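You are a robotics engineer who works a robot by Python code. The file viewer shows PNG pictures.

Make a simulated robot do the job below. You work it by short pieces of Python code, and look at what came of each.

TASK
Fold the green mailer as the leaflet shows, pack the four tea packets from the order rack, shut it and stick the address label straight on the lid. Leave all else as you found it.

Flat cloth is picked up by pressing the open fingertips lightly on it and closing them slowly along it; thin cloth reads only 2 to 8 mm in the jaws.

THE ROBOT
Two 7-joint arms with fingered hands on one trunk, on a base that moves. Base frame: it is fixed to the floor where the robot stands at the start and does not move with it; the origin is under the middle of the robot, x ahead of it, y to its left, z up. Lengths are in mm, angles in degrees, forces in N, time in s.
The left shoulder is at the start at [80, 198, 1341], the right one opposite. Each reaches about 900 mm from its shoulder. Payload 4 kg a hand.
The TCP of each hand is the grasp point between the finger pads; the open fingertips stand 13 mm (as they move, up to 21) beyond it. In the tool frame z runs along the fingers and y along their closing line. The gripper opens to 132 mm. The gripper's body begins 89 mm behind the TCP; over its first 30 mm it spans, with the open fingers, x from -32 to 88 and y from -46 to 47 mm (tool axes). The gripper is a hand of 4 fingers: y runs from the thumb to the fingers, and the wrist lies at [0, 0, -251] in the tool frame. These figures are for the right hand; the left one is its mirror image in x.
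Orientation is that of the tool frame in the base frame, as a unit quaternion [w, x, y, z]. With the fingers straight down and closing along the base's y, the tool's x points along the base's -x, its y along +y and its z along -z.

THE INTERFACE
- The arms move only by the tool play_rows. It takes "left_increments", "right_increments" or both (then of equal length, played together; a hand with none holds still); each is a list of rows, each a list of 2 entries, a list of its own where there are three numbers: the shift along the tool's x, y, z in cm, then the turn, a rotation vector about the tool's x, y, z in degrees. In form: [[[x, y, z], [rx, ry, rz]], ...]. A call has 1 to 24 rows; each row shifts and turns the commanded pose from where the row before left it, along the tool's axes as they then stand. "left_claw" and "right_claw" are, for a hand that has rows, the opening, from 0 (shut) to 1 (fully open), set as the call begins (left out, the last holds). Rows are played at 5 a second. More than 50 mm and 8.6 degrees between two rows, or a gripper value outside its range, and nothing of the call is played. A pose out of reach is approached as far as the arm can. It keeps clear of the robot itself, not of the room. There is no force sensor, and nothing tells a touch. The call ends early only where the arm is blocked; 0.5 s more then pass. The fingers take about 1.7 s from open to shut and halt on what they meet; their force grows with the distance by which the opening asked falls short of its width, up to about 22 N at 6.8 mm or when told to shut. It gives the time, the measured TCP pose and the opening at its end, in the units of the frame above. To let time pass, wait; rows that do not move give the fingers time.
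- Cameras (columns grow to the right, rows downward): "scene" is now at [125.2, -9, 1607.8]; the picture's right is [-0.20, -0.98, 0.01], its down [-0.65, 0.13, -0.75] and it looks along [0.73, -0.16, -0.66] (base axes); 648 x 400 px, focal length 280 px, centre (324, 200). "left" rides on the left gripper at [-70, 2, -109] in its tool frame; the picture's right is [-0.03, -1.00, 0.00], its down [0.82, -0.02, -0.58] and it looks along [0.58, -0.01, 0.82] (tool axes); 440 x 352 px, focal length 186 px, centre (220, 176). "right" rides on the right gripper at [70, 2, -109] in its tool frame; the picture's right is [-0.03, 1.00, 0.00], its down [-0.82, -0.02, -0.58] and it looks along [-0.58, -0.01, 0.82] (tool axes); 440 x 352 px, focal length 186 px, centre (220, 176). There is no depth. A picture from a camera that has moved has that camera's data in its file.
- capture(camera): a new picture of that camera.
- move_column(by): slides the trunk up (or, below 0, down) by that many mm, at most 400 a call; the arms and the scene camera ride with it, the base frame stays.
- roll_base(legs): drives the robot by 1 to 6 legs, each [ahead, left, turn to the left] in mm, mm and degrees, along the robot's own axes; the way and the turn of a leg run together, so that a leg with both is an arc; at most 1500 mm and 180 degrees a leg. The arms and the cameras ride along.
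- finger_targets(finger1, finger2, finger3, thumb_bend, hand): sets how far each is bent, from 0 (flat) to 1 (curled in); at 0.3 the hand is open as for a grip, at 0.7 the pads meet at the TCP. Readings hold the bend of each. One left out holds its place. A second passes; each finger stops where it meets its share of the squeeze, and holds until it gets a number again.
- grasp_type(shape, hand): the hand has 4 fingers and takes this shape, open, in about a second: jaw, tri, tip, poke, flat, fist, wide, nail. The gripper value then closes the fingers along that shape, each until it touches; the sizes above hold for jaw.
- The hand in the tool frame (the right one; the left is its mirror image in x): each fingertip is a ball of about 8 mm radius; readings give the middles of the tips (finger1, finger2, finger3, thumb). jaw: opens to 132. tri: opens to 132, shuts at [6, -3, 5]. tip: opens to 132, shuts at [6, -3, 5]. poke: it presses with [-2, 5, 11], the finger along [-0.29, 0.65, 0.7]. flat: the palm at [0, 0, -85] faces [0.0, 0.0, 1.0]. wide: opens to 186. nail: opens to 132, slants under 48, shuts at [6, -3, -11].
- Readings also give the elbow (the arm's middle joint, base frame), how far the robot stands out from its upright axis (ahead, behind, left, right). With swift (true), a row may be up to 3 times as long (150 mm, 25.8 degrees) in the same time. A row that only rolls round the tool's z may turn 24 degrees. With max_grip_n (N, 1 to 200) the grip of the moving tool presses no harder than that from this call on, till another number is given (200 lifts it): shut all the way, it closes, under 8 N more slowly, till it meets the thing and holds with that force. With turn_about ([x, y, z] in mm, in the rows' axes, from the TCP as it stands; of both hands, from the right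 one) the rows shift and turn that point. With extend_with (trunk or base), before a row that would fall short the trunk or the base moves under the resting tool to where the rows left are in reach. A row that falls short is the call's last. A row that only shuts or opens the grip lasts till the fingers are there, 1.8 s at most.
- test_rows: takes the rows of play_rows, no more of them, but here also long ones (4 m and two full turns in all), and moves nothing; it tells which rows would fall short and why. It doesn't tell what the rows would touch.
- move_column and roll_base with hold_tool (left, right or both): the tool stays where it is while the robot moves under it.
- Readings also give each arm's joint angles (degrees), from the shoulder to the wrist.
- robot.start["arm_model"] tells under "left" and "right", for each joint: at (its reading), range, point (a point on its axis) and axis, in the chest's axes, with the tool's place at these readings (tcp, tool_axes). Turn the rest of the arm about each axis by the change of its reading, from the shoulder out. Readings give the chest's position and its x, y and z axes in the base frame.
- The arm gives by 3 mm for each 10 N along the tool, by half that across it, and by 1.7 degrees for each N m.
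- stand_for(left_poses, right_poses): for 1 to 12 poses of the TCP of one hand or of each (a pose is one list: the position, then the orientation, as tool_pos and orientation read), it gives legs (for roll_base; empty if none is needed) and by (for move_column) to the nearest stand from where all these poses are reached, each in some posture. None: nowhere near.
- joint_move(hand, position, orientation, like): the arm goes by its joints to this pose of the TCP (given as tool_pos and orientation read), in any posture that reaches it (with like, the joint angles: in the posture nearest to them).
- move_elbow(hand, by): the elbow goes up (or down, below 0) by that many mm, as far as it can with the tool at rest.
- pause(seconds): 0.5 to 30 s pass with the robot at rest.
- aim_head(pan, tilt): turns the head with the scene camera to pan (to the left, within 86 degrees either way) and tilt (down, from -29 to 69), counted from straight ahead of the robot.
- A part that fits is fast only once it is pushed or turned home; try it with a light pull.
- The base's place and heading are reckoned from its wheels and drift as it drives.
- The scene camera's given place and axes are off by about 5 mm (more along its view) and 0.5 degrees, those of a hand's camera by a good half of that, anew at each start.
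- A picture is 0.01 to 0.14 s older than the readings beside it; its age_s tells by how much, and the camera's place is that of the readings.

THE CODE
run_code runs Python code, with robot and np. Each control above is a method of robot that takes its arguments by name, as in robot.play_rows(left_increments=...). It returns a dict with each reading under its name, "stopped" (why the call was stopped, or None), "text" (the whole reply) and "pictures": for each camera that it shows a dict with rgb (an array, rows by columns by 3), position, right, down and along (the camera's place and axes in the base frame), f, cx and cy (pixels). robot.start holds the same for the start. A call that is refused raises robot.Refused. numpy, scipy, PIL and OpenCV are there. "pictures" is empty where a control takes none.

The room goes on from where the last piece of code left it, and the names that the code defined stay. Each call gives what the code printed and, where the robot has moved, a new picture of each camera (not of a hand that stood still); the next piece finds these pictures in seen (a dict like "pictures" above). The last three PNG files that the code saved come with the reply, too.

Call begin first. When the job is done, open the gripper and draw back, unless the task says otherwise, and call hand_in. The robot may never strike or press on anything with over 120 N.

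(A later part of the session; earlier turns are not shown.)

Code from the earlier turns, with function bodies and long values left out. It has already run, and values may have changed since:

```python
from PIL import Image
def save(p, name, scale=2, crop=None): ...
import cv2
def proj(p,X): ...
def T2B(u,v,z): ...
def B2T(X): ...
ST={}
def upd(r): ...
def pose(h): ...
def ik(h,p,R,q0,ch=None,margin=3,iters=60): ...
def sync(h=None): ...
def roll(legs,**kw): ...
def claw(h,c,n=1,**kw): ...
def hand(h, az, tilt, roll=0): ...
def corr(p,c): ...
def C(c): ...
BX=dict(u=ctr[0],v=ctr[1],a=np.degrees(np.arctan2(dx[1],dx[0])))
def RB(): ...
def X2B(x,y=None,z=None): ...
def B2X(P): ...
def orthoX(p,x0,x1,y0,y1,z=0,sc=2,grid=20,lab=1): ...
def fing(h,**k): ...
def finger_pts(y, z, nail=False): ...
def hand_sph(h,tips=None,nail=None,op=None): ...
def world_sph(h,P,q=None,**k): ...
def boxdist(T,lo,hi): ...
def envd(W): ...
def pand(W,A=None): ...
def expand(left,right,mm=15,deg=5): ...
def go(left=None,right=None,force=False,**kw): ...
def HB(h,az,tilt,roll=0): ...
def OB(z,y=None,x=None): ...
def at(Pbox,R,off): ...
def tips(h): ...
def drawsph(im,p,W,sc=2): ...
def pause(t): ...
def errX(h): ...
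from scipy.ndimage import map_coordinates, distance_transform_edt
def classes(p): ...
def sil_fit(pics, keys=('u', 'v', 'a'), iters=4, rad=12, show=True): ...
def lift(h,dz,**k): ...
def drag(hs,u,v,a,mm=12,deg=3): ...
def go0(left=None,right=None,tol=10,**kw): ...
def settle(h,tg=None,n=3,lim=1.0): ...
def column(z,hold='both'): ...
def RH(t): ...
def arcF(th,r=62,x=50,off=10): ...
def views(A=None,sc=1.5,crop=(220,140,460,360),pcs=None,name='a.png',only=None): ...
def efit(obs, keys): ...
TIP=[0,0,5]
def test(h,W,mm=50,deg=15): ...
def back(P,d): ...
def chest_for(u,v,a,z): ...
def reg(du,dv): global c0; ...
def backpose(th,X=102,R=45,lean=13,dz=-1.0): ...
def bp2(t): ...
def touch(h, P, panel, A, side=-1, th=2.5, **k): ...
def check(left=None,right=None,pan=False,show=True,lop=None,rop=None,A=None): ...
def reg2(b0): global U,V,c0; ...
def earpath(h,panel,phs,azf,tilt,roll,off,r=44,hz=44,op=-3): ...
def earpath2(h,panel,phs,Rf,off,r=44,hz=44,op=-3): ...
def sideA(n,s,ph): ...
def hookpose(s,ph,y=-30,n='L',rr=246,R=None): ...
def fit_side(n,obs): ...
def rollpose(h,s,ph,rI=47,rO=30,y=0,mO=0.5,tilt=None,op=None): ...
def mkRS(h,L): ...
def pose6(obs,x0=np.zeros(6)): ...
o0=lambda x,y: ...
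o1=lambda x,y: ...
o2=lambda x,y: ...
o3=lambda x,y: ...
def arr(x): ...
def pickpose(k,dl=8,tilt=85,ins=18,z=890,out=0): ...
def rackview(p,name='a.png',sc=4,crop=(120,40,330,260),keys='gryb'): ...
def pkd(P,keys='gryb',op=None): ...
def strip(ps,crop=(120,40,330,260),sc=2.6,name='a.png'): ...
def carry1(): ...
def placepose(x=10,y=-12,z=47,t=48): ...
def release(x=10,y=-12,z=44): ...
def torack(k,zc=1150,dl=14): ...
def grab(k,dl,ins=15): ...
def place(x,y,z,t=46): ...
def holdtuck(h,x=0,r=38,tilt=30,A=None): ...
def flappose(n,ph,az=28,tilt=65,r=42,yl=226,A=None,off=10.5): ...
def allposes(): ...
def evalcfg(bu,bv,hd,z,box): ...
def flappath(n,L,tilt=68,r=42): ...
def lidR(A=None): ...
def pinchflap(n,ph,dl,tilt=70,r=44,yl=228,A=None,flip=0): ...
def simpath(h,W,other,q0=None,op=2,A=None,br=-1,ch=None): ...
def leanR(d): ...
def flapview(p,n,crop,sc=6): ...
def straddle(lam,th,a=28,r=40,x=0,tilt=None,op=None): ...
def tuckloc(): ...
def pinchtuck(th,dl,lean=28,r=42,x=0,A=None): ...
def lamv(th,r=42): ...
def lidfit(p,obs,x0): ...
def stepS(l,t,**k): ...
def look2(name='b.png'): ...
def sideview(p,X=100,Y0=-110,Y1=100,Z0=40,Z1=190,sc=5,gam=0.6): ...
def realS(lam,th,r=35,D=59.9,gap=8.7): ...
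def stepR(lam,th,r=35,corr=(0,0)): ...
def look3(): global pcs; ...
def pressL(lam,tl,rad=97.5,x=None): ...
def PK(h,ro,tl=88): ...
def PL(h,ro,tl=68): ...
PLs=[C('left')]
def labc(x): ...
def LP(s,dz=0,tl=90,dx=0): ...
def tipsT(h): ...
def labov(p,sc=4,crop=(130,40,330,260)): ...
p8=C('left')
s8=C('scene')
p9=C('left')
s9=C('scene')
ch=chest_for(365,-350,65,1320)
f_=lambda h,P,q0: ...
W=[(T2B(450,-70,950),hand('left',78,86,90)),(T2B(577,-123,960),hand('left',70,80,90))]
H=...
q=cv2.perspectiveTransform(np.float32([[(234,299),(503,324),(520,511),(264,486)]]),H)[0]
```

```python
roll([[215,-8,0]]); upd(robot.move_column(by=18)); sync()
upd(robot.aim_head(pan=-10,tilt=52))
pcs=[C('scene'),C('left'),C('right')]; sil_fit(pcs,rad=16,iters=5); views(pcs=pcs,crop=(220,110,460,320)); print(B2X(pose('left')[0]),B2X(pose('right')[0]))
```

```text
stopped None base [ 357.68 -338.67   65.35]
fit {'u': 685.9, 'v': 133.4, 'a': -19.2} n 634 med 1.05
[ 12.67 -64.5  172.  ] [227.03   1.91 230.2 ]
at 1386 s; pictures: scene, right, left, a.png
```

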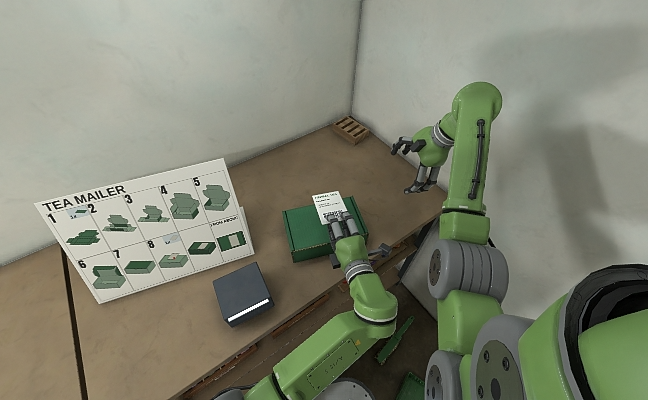

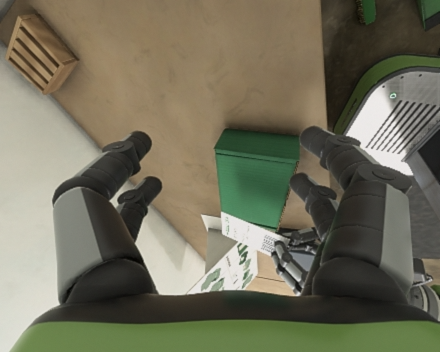

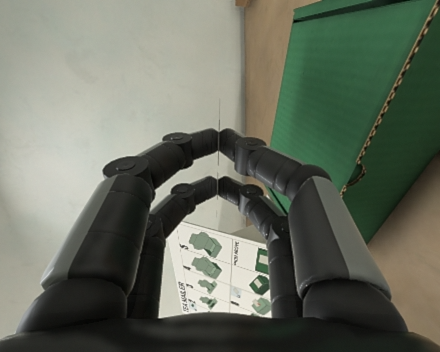

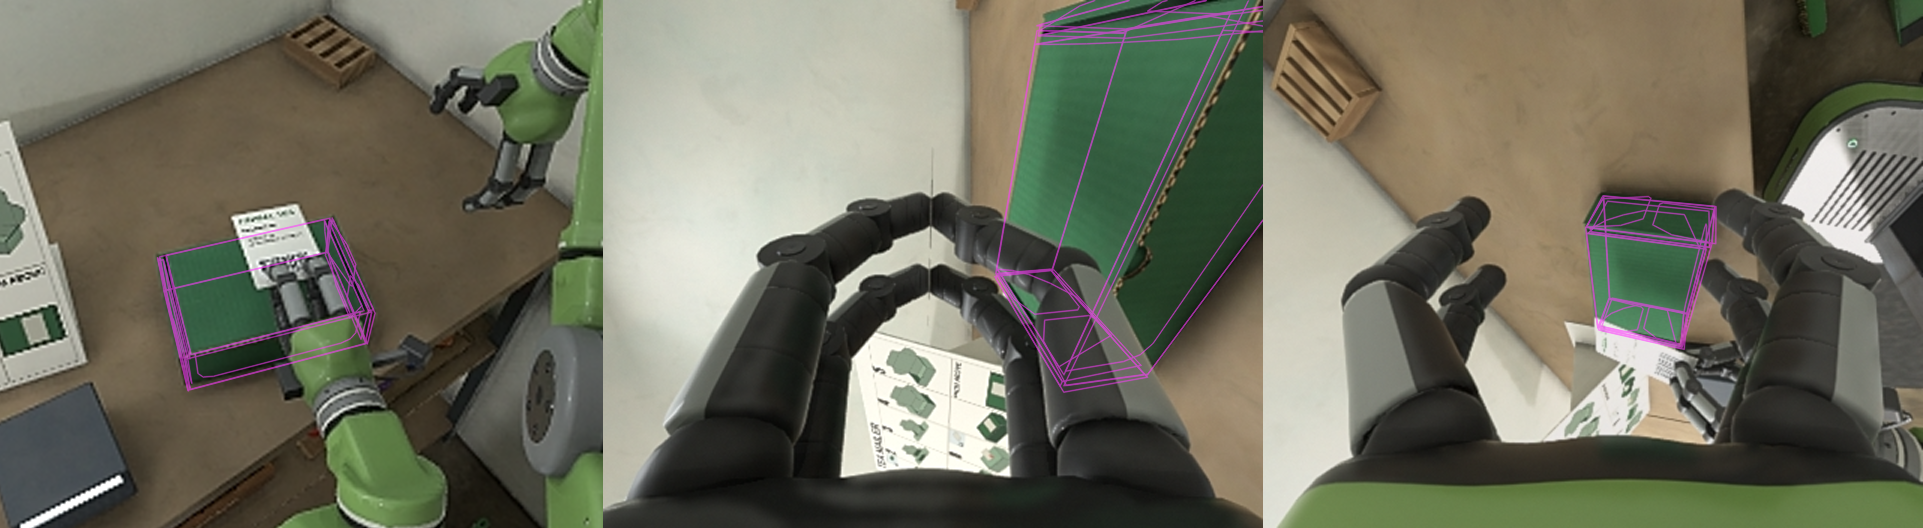

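```python
FE=np.array([0,0,109.])
LH=at([19.4,56,81],HB('left',90,74,90),FE); RV=at([75,10,215],HB('right',90,10,90),TIP)
check(left=LH,right=RV,rop=132); test('left',[LH]); test('right',[RV])
go(left=LH,mm=12,deg=3,tol=None,force=True,quiet=True); settle('left')
print(np.round(tips('left'),1))
```

```text
check {'hands': 31} ik {'left': 0.2, 'right': 0.3} {'left': [-60, -9, 38, 60, -51, -78, 105], 'right': [-3, 1, 79, 40, 55, -141, -128]}
every row is in reach
every row is in reach
[[ 36.4 -43.5 114.5]
 [  0.4 -42.4 115.3]
 [ -0.1 -45.2 104.2]
 [ 36.3 -45.2 105.5]]
at 1389 s; pictures: scene, left
```

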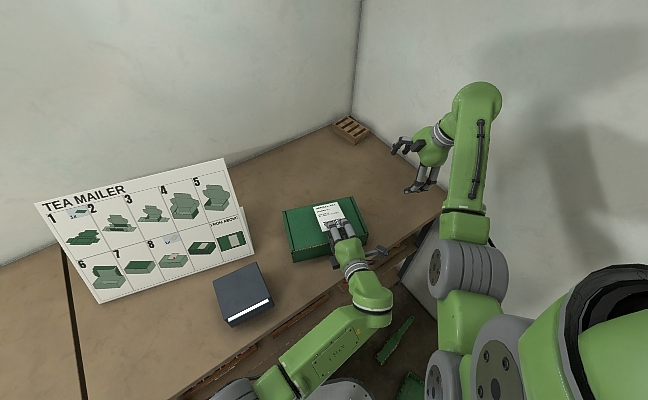

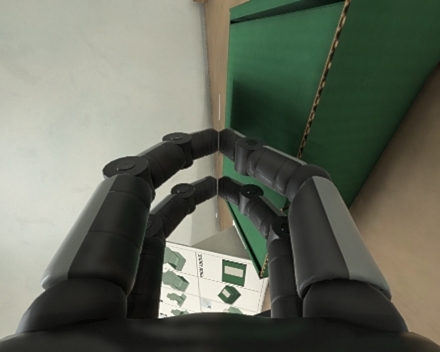

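```python
go(right=RV,rc=1.0,mm=20,deg=5,tol=None,quiet=True); pause(0.8); pA=C('right'); sA=C('scene')
save(pA,'a.png',4,(110,20,330,270)); Image.fromarray(orthoX(pA,-130,130,-100,100,z=70,sc=4)).save('b.png')
```

```text
at 1392 s; pictures: scene, right, a.png, b.png
```

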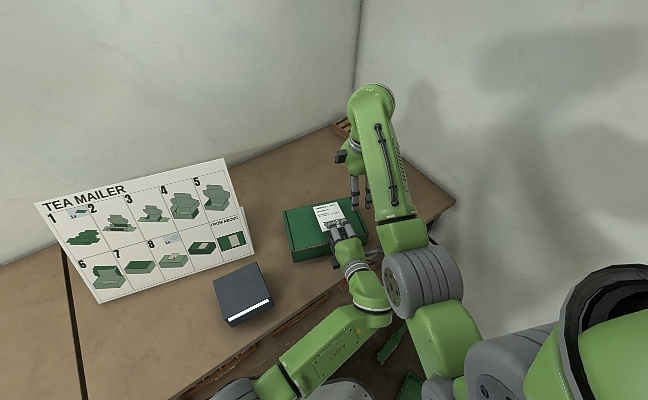

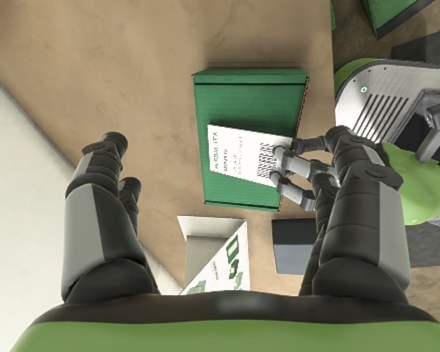

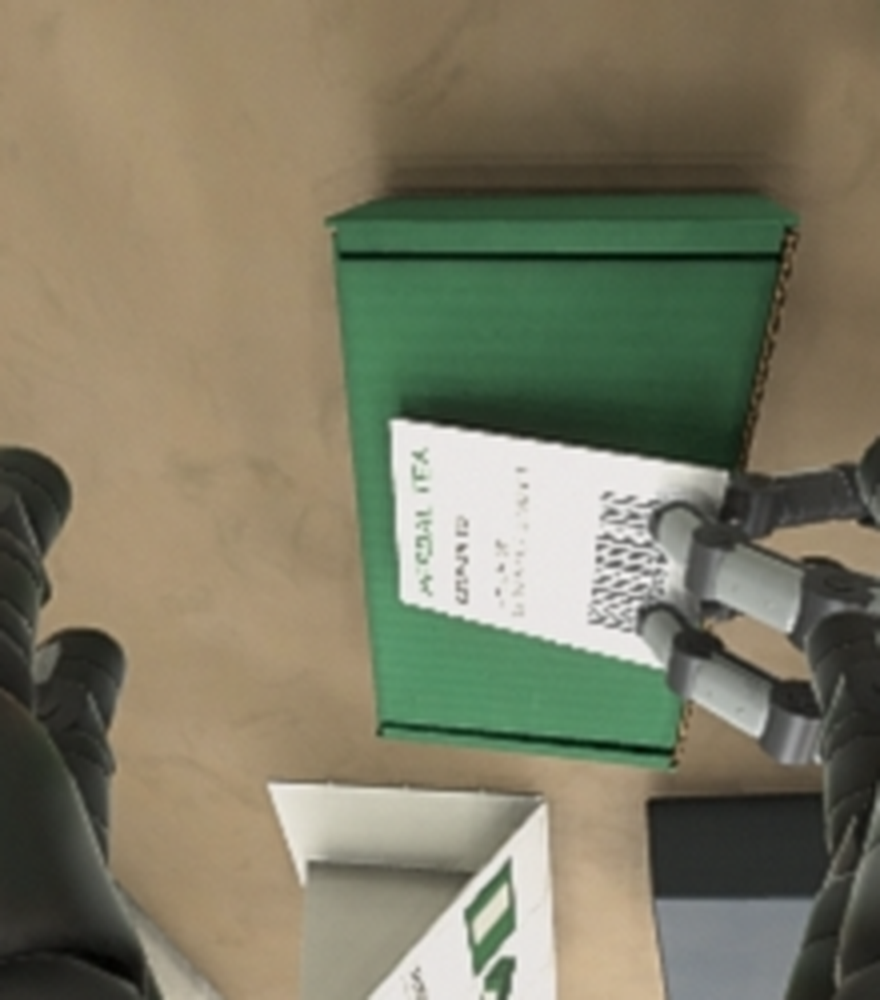

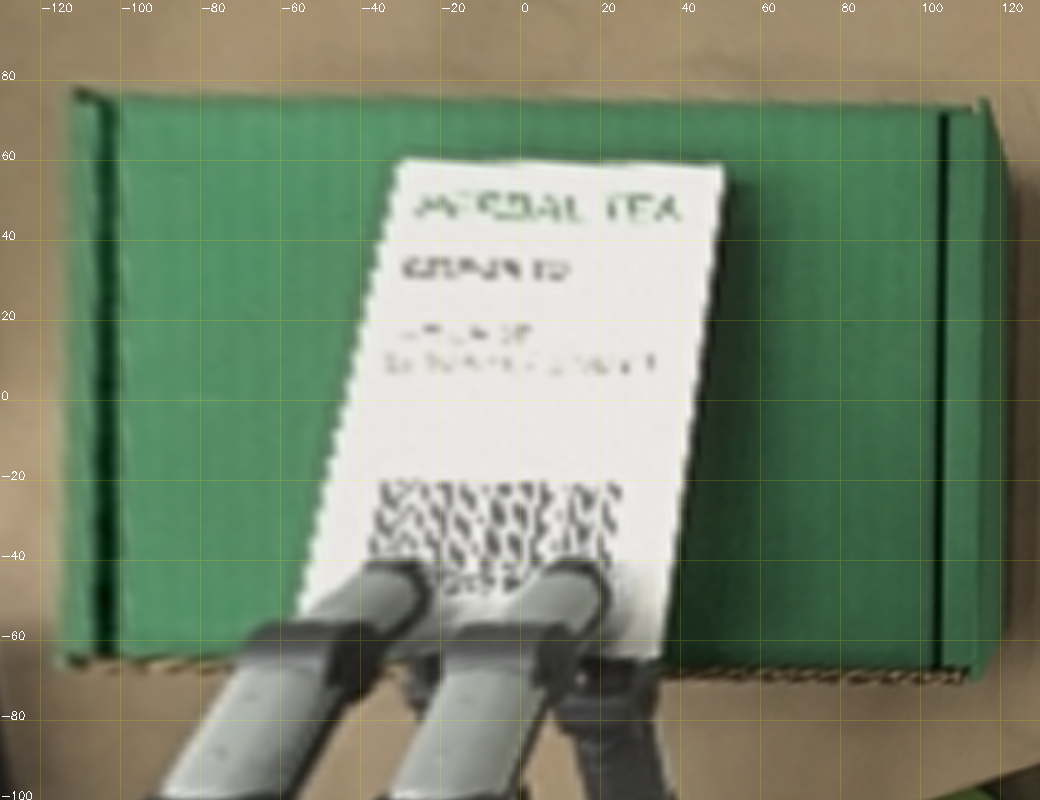

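```python
def edgefit(p,a,b,nrm,chan,rng=6,n=40):
    # a,b: 3D ends (box frame); nrm: 3D search direction. returns offsets at both ends
    a,b,nrm=map(lambda x:np.array(x,float),(a,b,nrm)); im=chan(p['rgb'].astype(float)); ss=np.arange(-rng,rng+.01,.25); T_=[];O=[]
    for t in np.linspace(0,1,n):
        q=proj(p,X2B(a+(b-a)*t+ss[:,None]*nrm))-0.5; pr=map_coordinates(im,[q[:,1],q[:,0]],order=1)
        mid=(pr[:4].mean()+pr[-4:].mean())/2; z=np.where(np.diff(np.sign(pr-mid))!=0)[0]
        if len(z)==1: z=z[0]; T_.append(t); O.append(ss[z]+.25*(mid-pr[z])/(pr[z+1]-pr[z]))
    if len(T_)<6: return np.nan,np.nan,len(T_)
    k=np.polyfit(T_,O,1); return k[1],k[0]+k[1],len(T_)
red=lambda i:i[...,0]; grn=lambda i:i[...,1]-i[...,0]
def boxedges(p):
    b_=edgefit(p,[-95,73,70],[95,73,70],[0,1,0],red,7); l_=edgefit(p,[-114,-55,70.5],[-114,60,70.5],[1,0,0],red,6)
    g=lambda i:i[...,1]; r_=edgefit(p,[102,-55,69],[102,60,70.5],[1,0,0],g,2.5)
    print('back',np.round(b_,2),'ang %.2f'%np.degrees((b_[1]-b_[0])/190),'| left',np.round(l_,2),'ang %.2f'%np.degrees(-(l_[1]-l_[0])/115),'| right gap',np.round(r_,2),'ang %.2f'%np.degrees(-(r_[1]-r_[0])/115)); return b_,l_,r_
def labhand(p):
    P,R=pose('left'); f=lambda x,z:B2X(P+R@np.array([x,0,z])); ex=f(1,0)-f(0,0); ez=f(0,1)-f(0,0)
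    fa=edgefit(p,f(-32,109),f(32,109),ez,red); r=edgefit(p,f(-38.5,15),f(-38.5,100),ex,red); l=edgefit(p,f(38.5,25),f(38.5,100),ex,red)
    print('far',np.round(fa,2),'right',np.round(r,2),'left',np.round(l,2),'ex',np.round(ex,3))
    FRp=f(-38.5+r[1],109+fa[0]); FLp=f(38.5+l[1],109+fa[1]); dr=f(-38.5+r[1],100)-f(-38.5+r[0],15); dl=f(38.5+l[1],100)-f(38.5+l[0],25); df=f(-32,109+fa[0])-f(32,109+fa[1])
    print('FR',np.round(FRp,1),'FL',np.round(FLp,1),'mid',np.round((FRp+FLp)/2,1),'yaw r %.2f l %.2f far %.2f'%(np.degrees(np.arctan2(-dr[0],dr[1])),np.degrees(np.arctan2(-dl[0],dl[1])),np.degrees(np.arctan2(df[1],df[0]))))
print(BX); boxedges(pA); labhand(pA)
c=B2T(X2B([-0.5,3.6,0])); BX.update(u=c[0],v=c[1],a=BX['a']-0.95); print(BX); boxedges(pA); labhand(pA); boxedges(sA); labhand(sA)
```

```text
{'u': 685.9241613994745, 'v': 133.37534841902163, 'a': -19.245844613314098}
back [ 3.57  0.98 40.  ] ang -0.78 | left [ 0.28  1.64 40.  ] ang -0.68 | right gap [ 1.09  1.46 40.  ] ang -0.18
far [-1.67 -0.41 40.  ] right [ 1.97  0.58 40.  ] left [ 3.32  2.46 40.  ] ex [-1.   -0.   -0.01]
FR [55.5 55.7 82. ] FL [-23.4  56.7  80.9] mid [16.1 56.2 81.5] yaw r -1.02 l -0.73 far -0.98
{'u': np.float64(686.6387447620959), 'v': np.float64(136.93896604972568), 'a': -20.195844613314097}
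back [-1.48 -1.03 40.  ] ang 0.13 | left [ 1.57  1.27 40.  ] ang 0.15 | right gap [ 1.41  1.37 40.  ] ang 0.02
far [-1.67 -0.41 40.  ] right [ 1.97  0.58 40.  ] left [ 3.32  2.46 40.  ] ex [-1.   -0.02 -0.01]
FR [55.1 53.  82. ] FL [-23.7  52.7  80.9] mid [15.7 52.9 81.5] yaw r -0.07 l 0.22 far -0.03
back [ 0.33  0.59 40.  ] ang 0.08 | left [-1.86 -1.17 40.  ] ang -0.34 | right gap [ 1.01 -0.04 40.  ] ang 0.52
far [ 1.62  3.43 40.  ] right [-0.22 -0.26 40.  ] left [ 0.67 -0.18 40.  ] ex [-1.   -0.02 -0.01]
FR [55.9 56.2 81.1] FL [-21.2  56.5  79.9] mid [17.4 56.3 80.5] yaw r 0.88 l 0.22 far -0.51
at 1392 s; pictures: none, as the robot has not moved
```

```python
P,R=pose('left'); fe=B2X(P+R@FE); print(fe)
RL=HB('left',90.95,75,90); tg=np.array([fe[0]+3.5,fe[1]+3+0.8,73.0])
LH=at(tg,RL,FE); go(left=LH,mm=4,deg=2,tol=None,force=True,quiet=True); settle('left',LH,lim=0.7)
P,R=pose('left'); print(np.round(B2X(P+R@FE),1),tg)
pA=C('right'); boxedges(pA); labhand(pA); pB=C('left'); save(pB,'a.png',4,(170,0,370,240)); Image.fromarray(orthoX(pA,-130,130,-100,100,z=70,sc=4)).save('b.png')
```

```text
[17.21 53.9  81.18]
[21.6 57.8 73.1] [20.71 57.7  73.  ]
back [-1.42 -0.94 40.  ] ang 0.14 | left [ 1.37  1.08 40.  ] ang 0.14 | right gap [ 1.4   1.36 40.  ] ang 0.02
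far [-1.9  -0.23 40.  ] right [ 3.52  2.42 40.  ] left [ 4.47  3.86 40.  ] ex [-1.   -0.01 -0.  ]
FR [57.7 56.3 73.6] FL [-20.8  57.2  73.1] mid [18.5 56.7 73.4] yaw r -0.22 l 0.06 far -0.89
at 1393 s; pictures: scene, left, a.png, b.png
```

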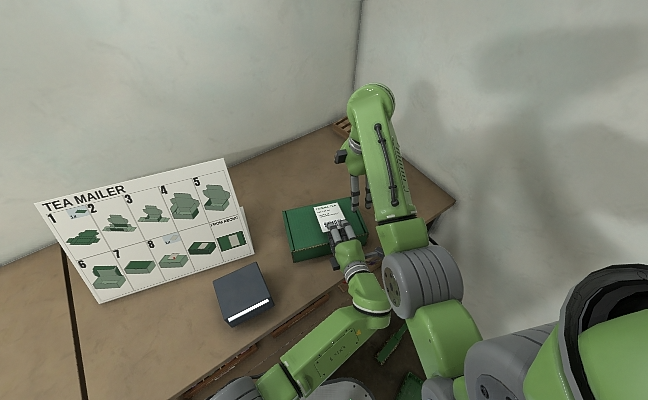

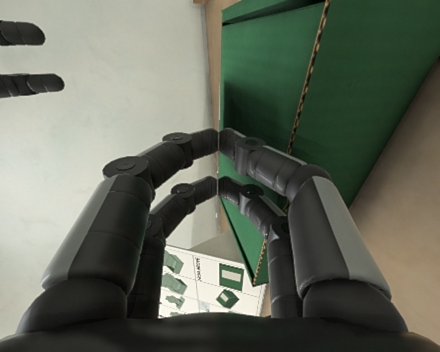

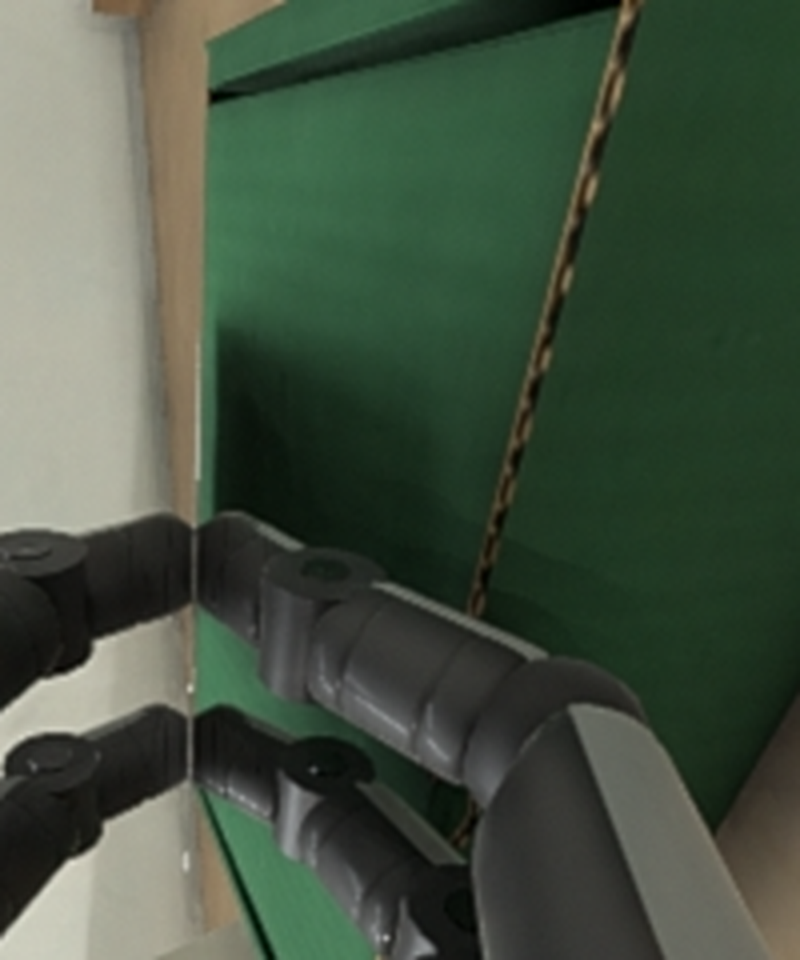

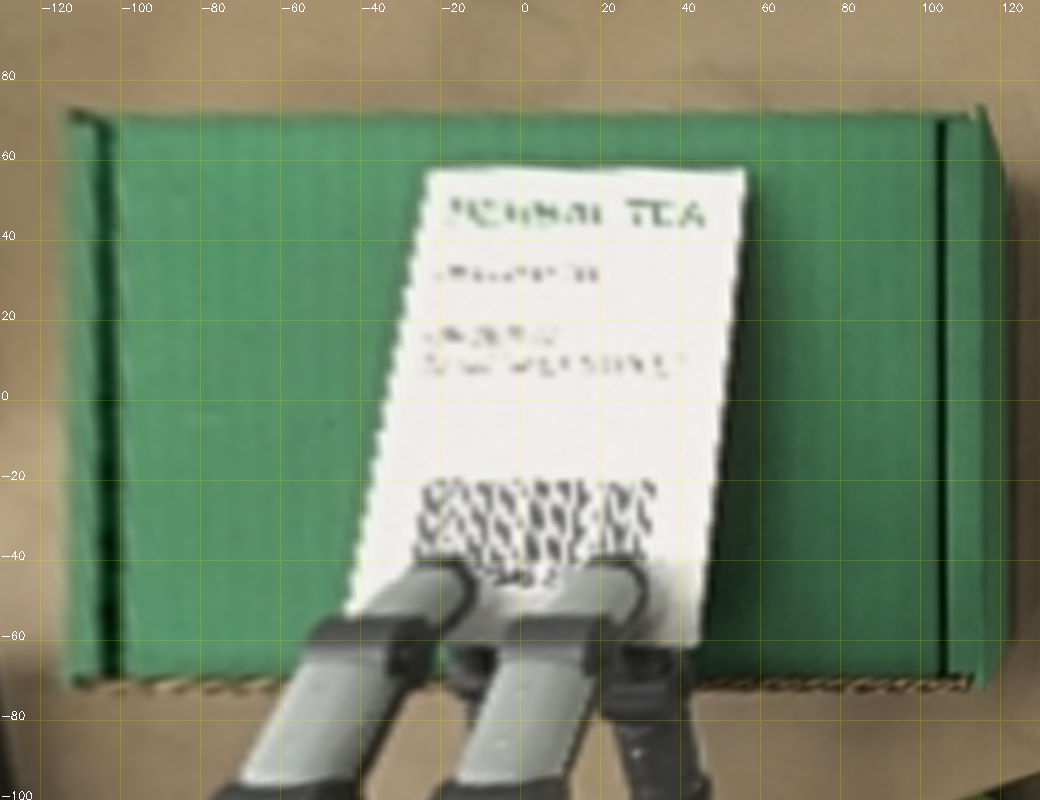

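```python
tg=np.array([21.0,57.5,68.8]); LH=at(tg,RL,FE); go(left=LH,mm=2,deg=2,tol=None,force=True,quiet=True)
P,R=pose('left'); print(np.round(B2X(P+R@FE),1),tg,np.round(tips('left'),1))
pA=C('right'); boxedges(pA); labhand(pA); pB=C('left'); save(pB,'a.png',4,(170,0,370,240)); Image.fromarray(orthoX(pA,-130,130,-100,100,z=70,sc=4)).save('b.png')
```

```text
[21.4 56.4 68.8] [21.  57.5 68.8] [[ 40.7 -44.2  99.9]
 [  4.8 -43.5 101. ]
 [  4.2 -46.1  89.9]
 [ 40.7 -45.7  90.8]]
back [-1.3  -0.78 40.  ] ang 0.16 | left [ 1.49  1.35 40.  ] ang 0.07 | right gap [ 1.42  1.36 40.  ] ang 0.03
far [-1.16  0.62 40.  ] right [ 3.4  2.2 40. ] left [ 4.41  3.68 40.  ] ex [-1.   -0.01 -0.  ]
FR [57.8 55.8 69.1] FL [-20.7  56.5  68.6] mid [18.5 56.1 68.9] yaw r -0.15 l 0.11 far -0.84
at 1394 s; pictures: scene, left, a.png, b.png
```

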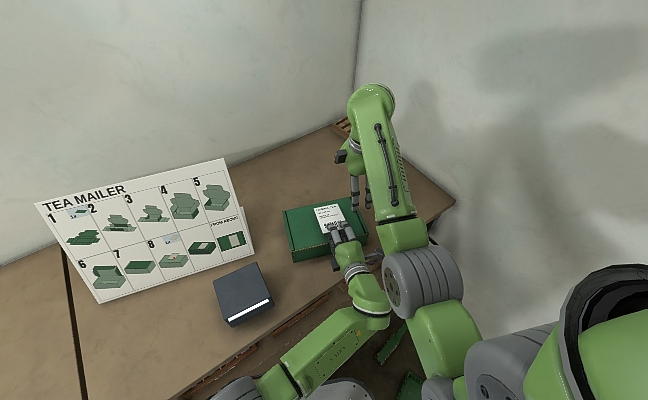

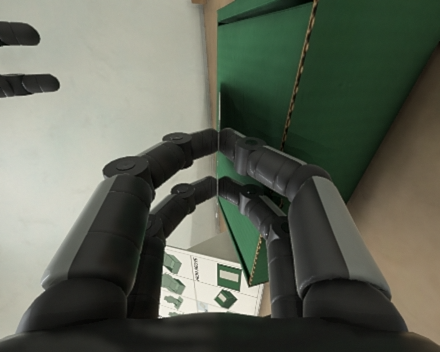

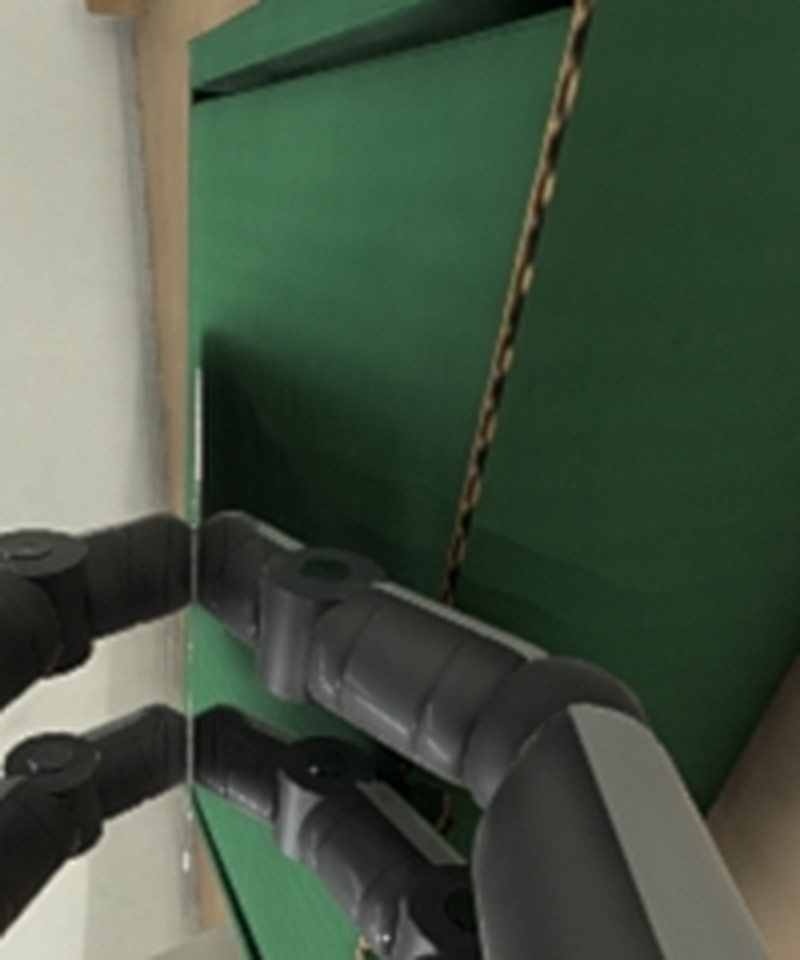

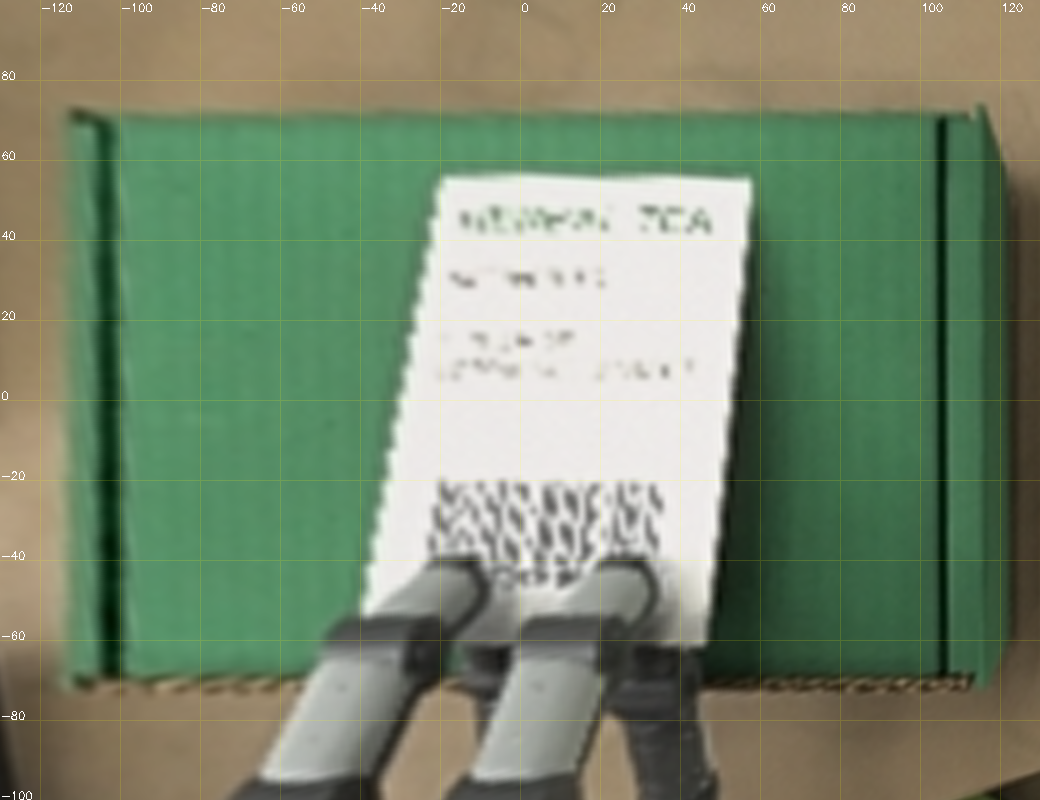

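```python
tg=np.array([22.3,57.8,68.3]); LH=at(tg,RL,FE); go(left=LH,mm=2,deg=2,tol=None,force=True,quiet=True)
P,R=pose('left'); print(np.round(B2X(P+R@FE),1))
claw('right',0,8)
RR=HB('right',90,4,90); print(np.round(RB().T@RR,2), ST['right_fingertips'])
W=[at([40,50,170],RR,TIP),at([20,51,110],RR,TIP)]
check(right=W,rop=0); check(right=W+[at([20,51,78],RR,TIP)],rop=0); test('right',W+[at([20,51,78],RR,TIP)])
go(right=W,mm=15,deg=4,tol=None,force=True,quiet=True); settle('right')
print(np.round(tips('right'),1)); pB=C('left'); save(pB,'a.png',3); save(C('right'),'b.png',3)
```

```text
[20.7 57.2 67.7]
[[ 1.   -0.    0.  ]
 [ 0.   -1.    0.07]
 [ 0.   -0.07 -1.  ]] [[18.1, 4.7, 6.7], [-17.9, 6.7, 5.1], [-17.9, -3.1, 3.6], [17.8, -4.0, 5.1]]
check {} ik {'right': 0.2} {'right': [-9, 19, 52, 32, 42, -123, -133]}
check {} ik {'right': 0.2} {'right': [-9, 19, 47, 33, 39, -117, -136]}
every row is in reach
[[ 38.4  44.  109.6]
 [  2.3  43.8 110.8]
 [  2.3  53.5 113. ]
 [ 38.   54.4 111.6]]
at 1406 s; pictures: scene, right, a.png, b.png
```

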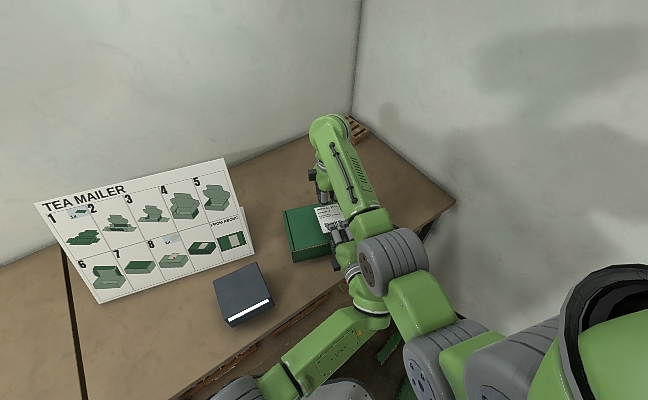

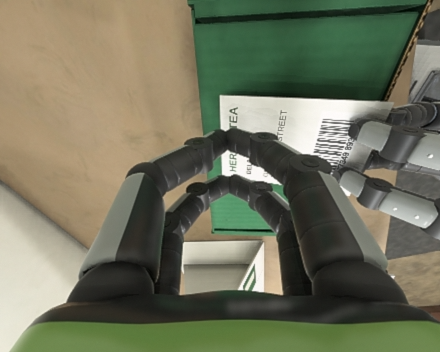

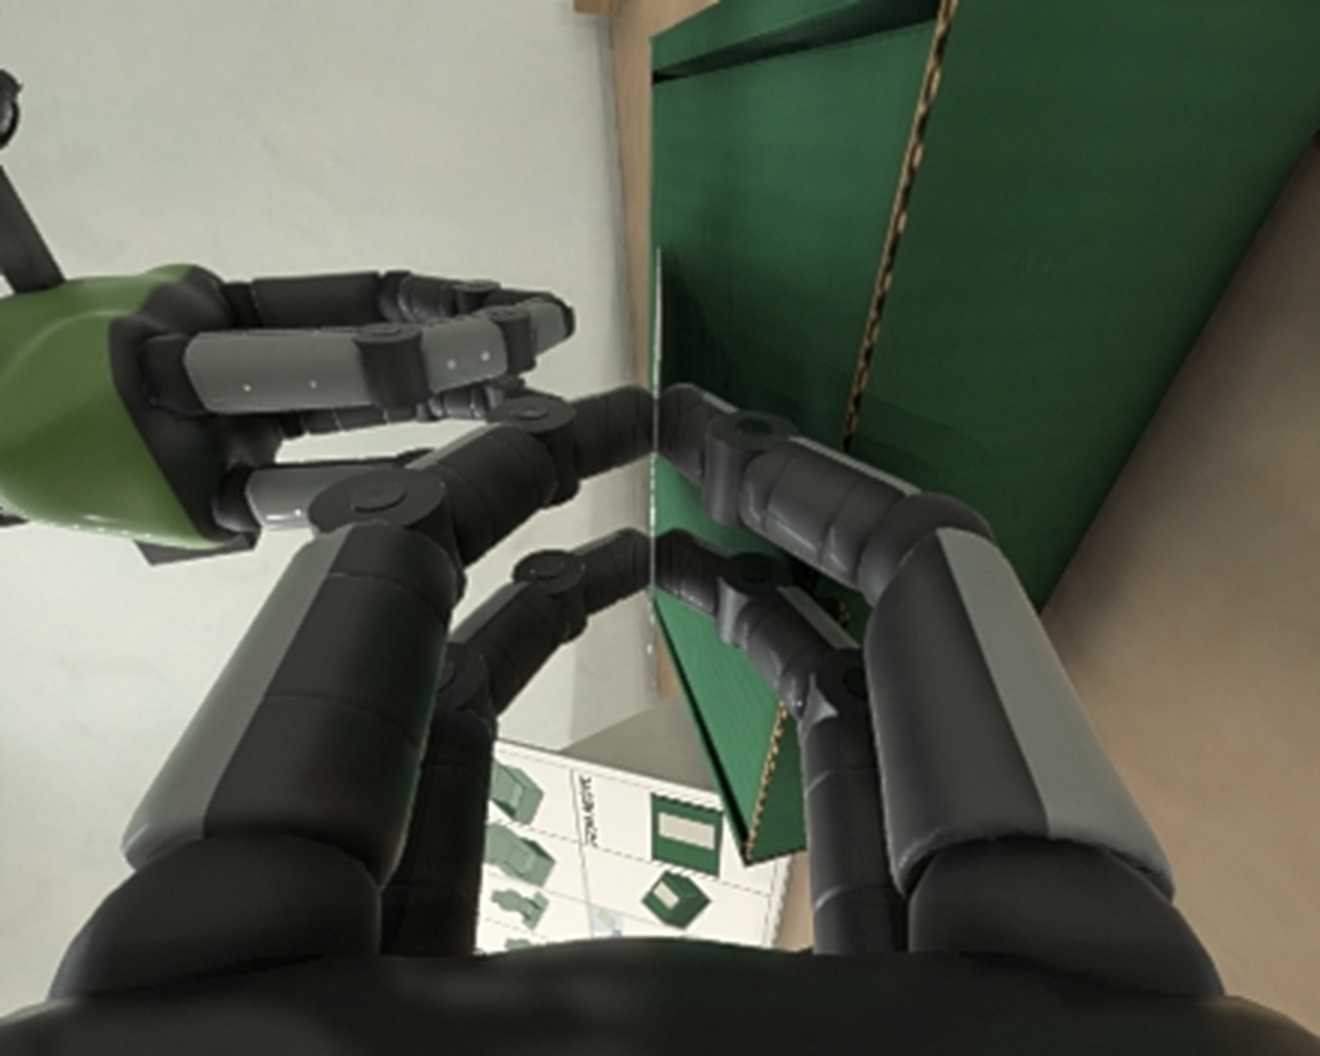

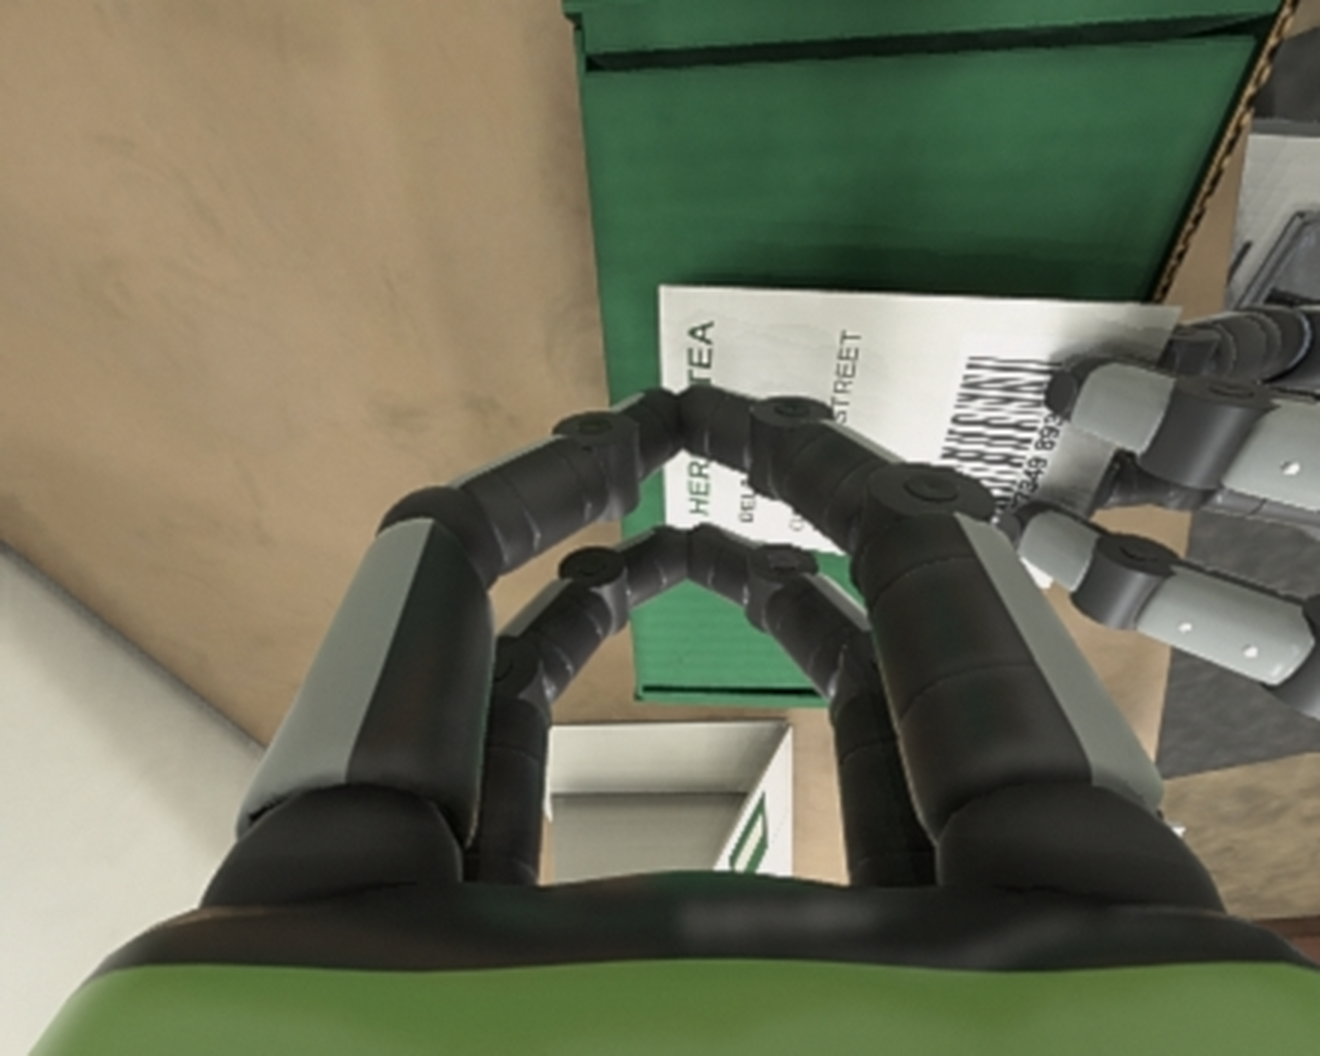

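```python
go(right=at([19.5,52,88],RR,TIP),mm=6,deg=3,tol=None,force=True,quiet=True); settle('right'); print(np.round(tips('right'),1))
for z in (84,81.5,79.5,77.5,76,74.5):
    go(right=at([19.5,52,z],RR,TIP),mm=2,deg=3,tol=None,force=True,quiet=True); e=errX('right'); print(z,np.round(e,1),np.round(tips('right')[:2].mean(0),1),np.round(errX('left'),1))
    if e[2]>3.2: break
pB=C('left'); save(pB,'a.png',3); pA=C('right'); save(pA,'b.png',3)
```

```text
[[36.8 47.4 87.2]
 [ 1.6 45.2 88.1]
 [ 1.6 54.9 90.3]
 [37.3 55.9 88.9]]
84 [ 1.   0.8 -0.8] [20.2 47.2 82.2] [-2.  -0.7 -1.2]
81.5 [1.5 0.3 1. ] [21.  45.9 81.6] [-2.  -0.8 -1.1]
79.5 [1.4 0.1 1.5] [20.7 46.3 80. ] [-2.1 -0.8 -1.1]
77.5 [1.1 1.5 2.3] [20.7 47.5 79.2] [-2.2 -1.  -1.1]
76 [1.4 1.9 3.4] [21.  48.  78.8] [-2.2 -1.1 -1.1]
at 1412 s; pictures: scene, right, a.png, b.png
```

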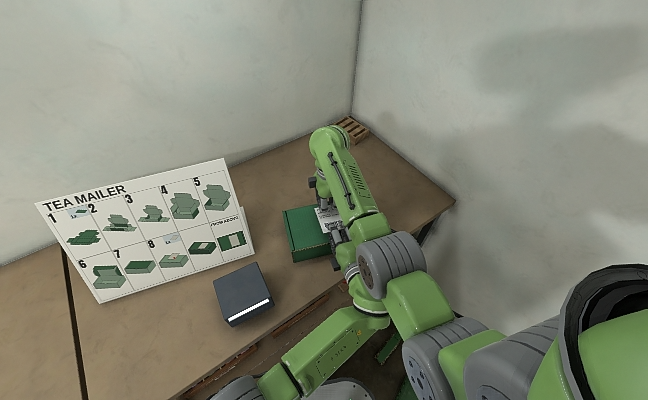

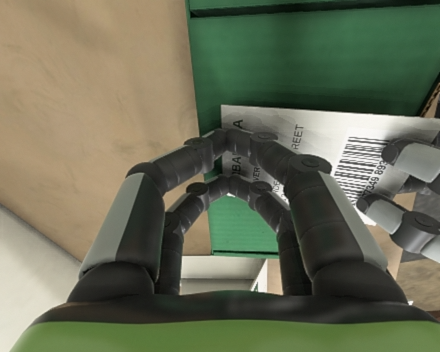

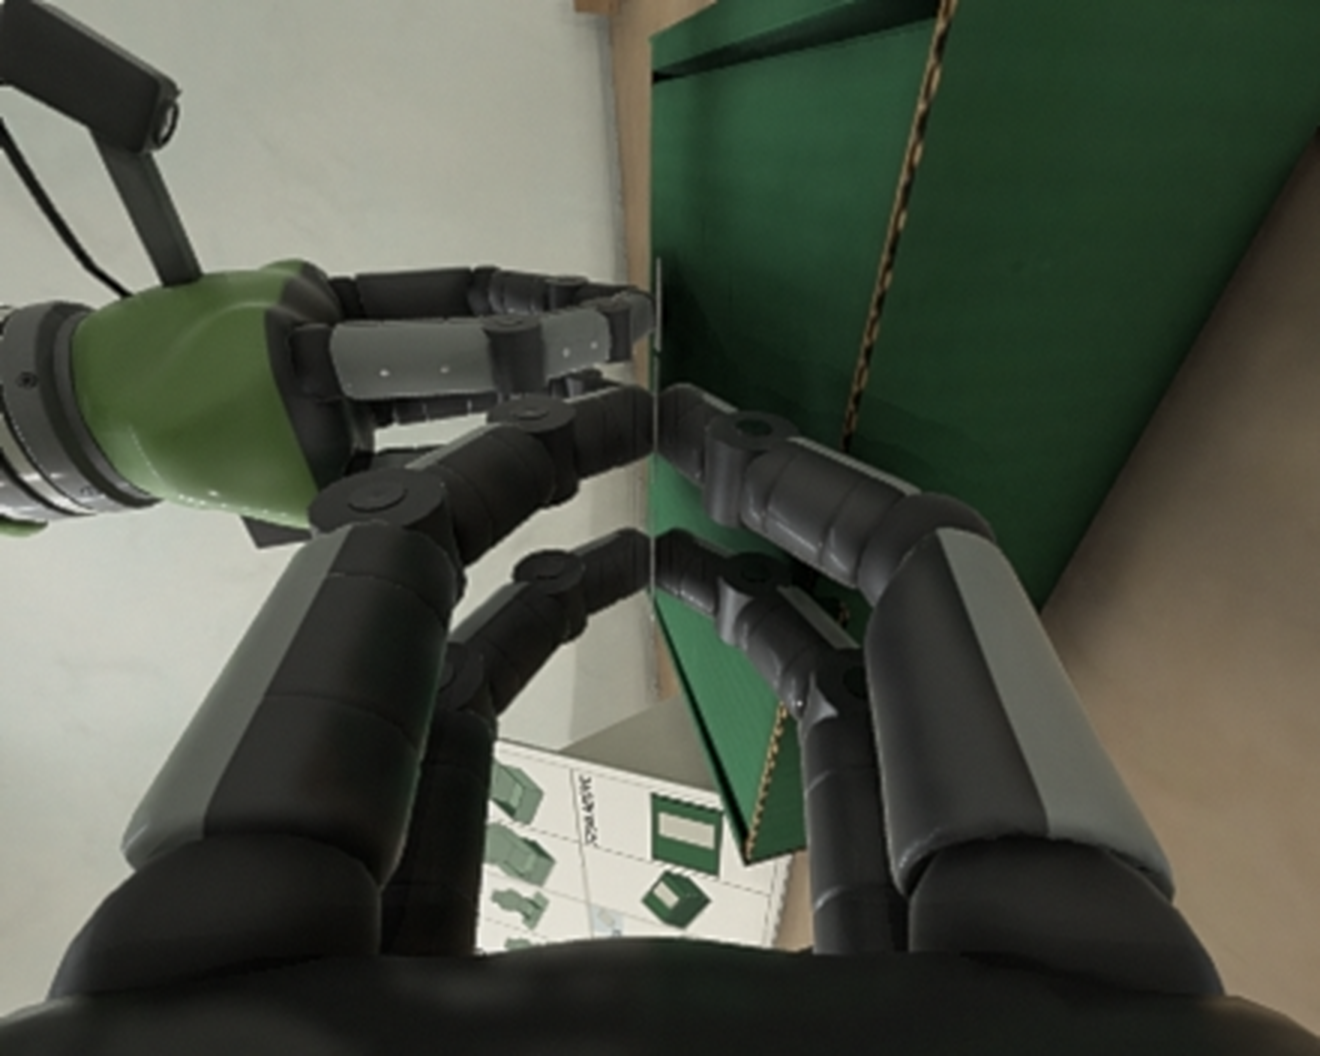

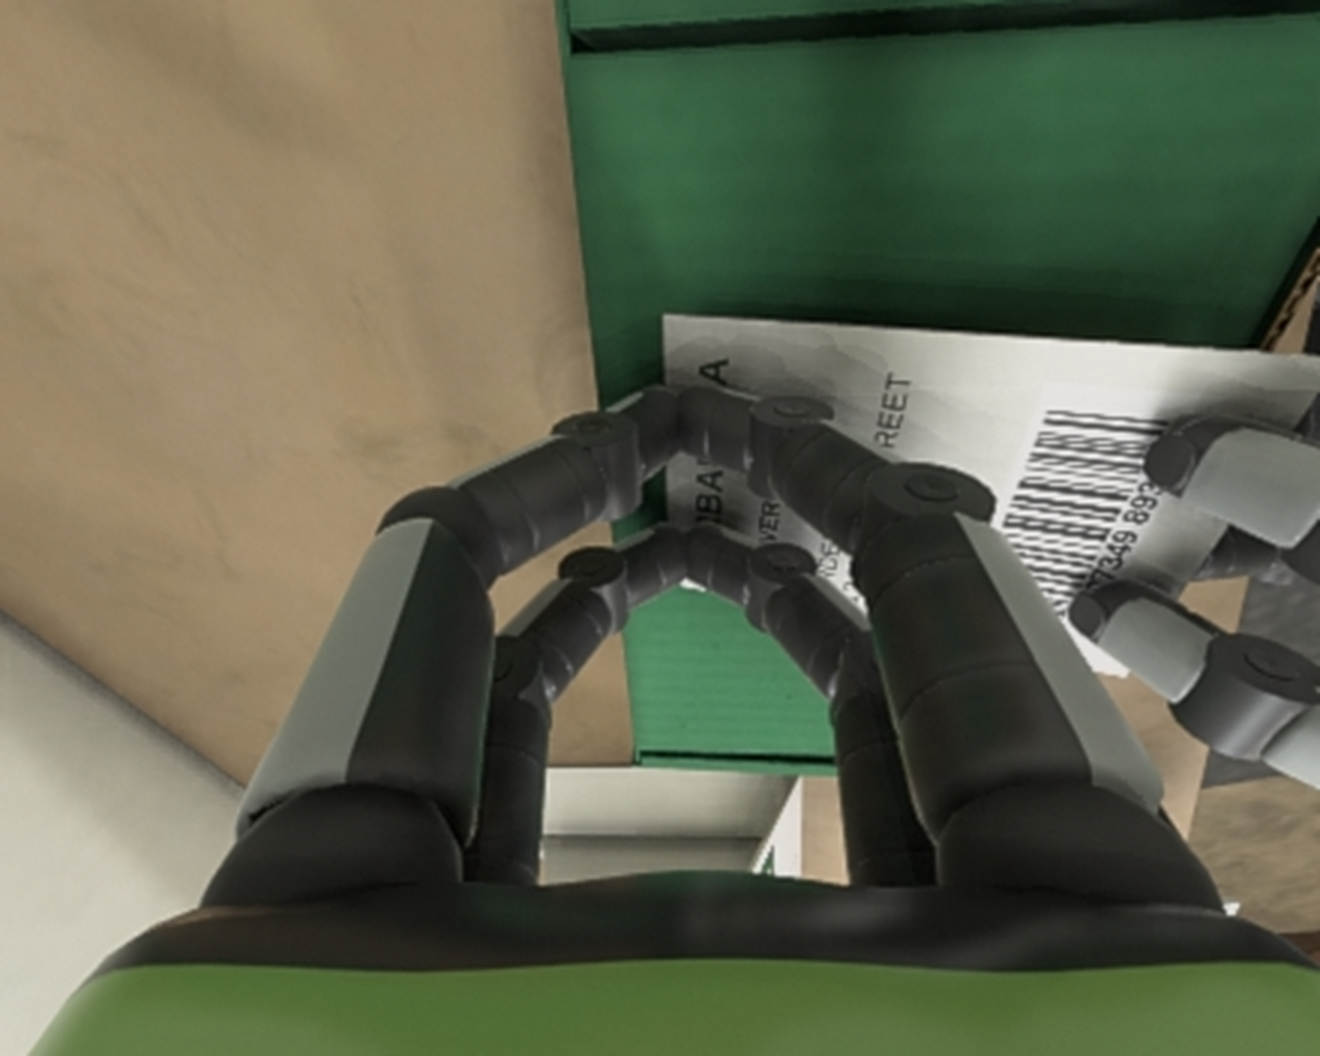

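```python
print(ST['left_bend'])
fing('left',finger1=0.58,finger2=0.58,finger3=0.69,thumb_bend=0.69)
print(np.round(tips('left'),1),np.round(errX('right'),1))
pB=C('left'); save(pB,'a.png',3); pA=C('right'); save(pA,'b.png',3)
```

```text
[0.71, 0.71, 0.71, 0.72]
[0.58, 0.57, 0.69, 0.7] [[-18.0, 28.5, 4.3], [17.7, 29.6, 5.1], [18.0, -10.1, 5.5], [-17.7, -10.0, 5.6]]
[[ 41.5 -36.3 123.8]
 [  5.7 -35.7 124.6]
 [  5.5 -45.4  86.1]
 [ 41.2 -44.9  86.2]] [1.7 1.2 2.1]
at 1414 s; pictures: scene, left, a.png, b.png
```

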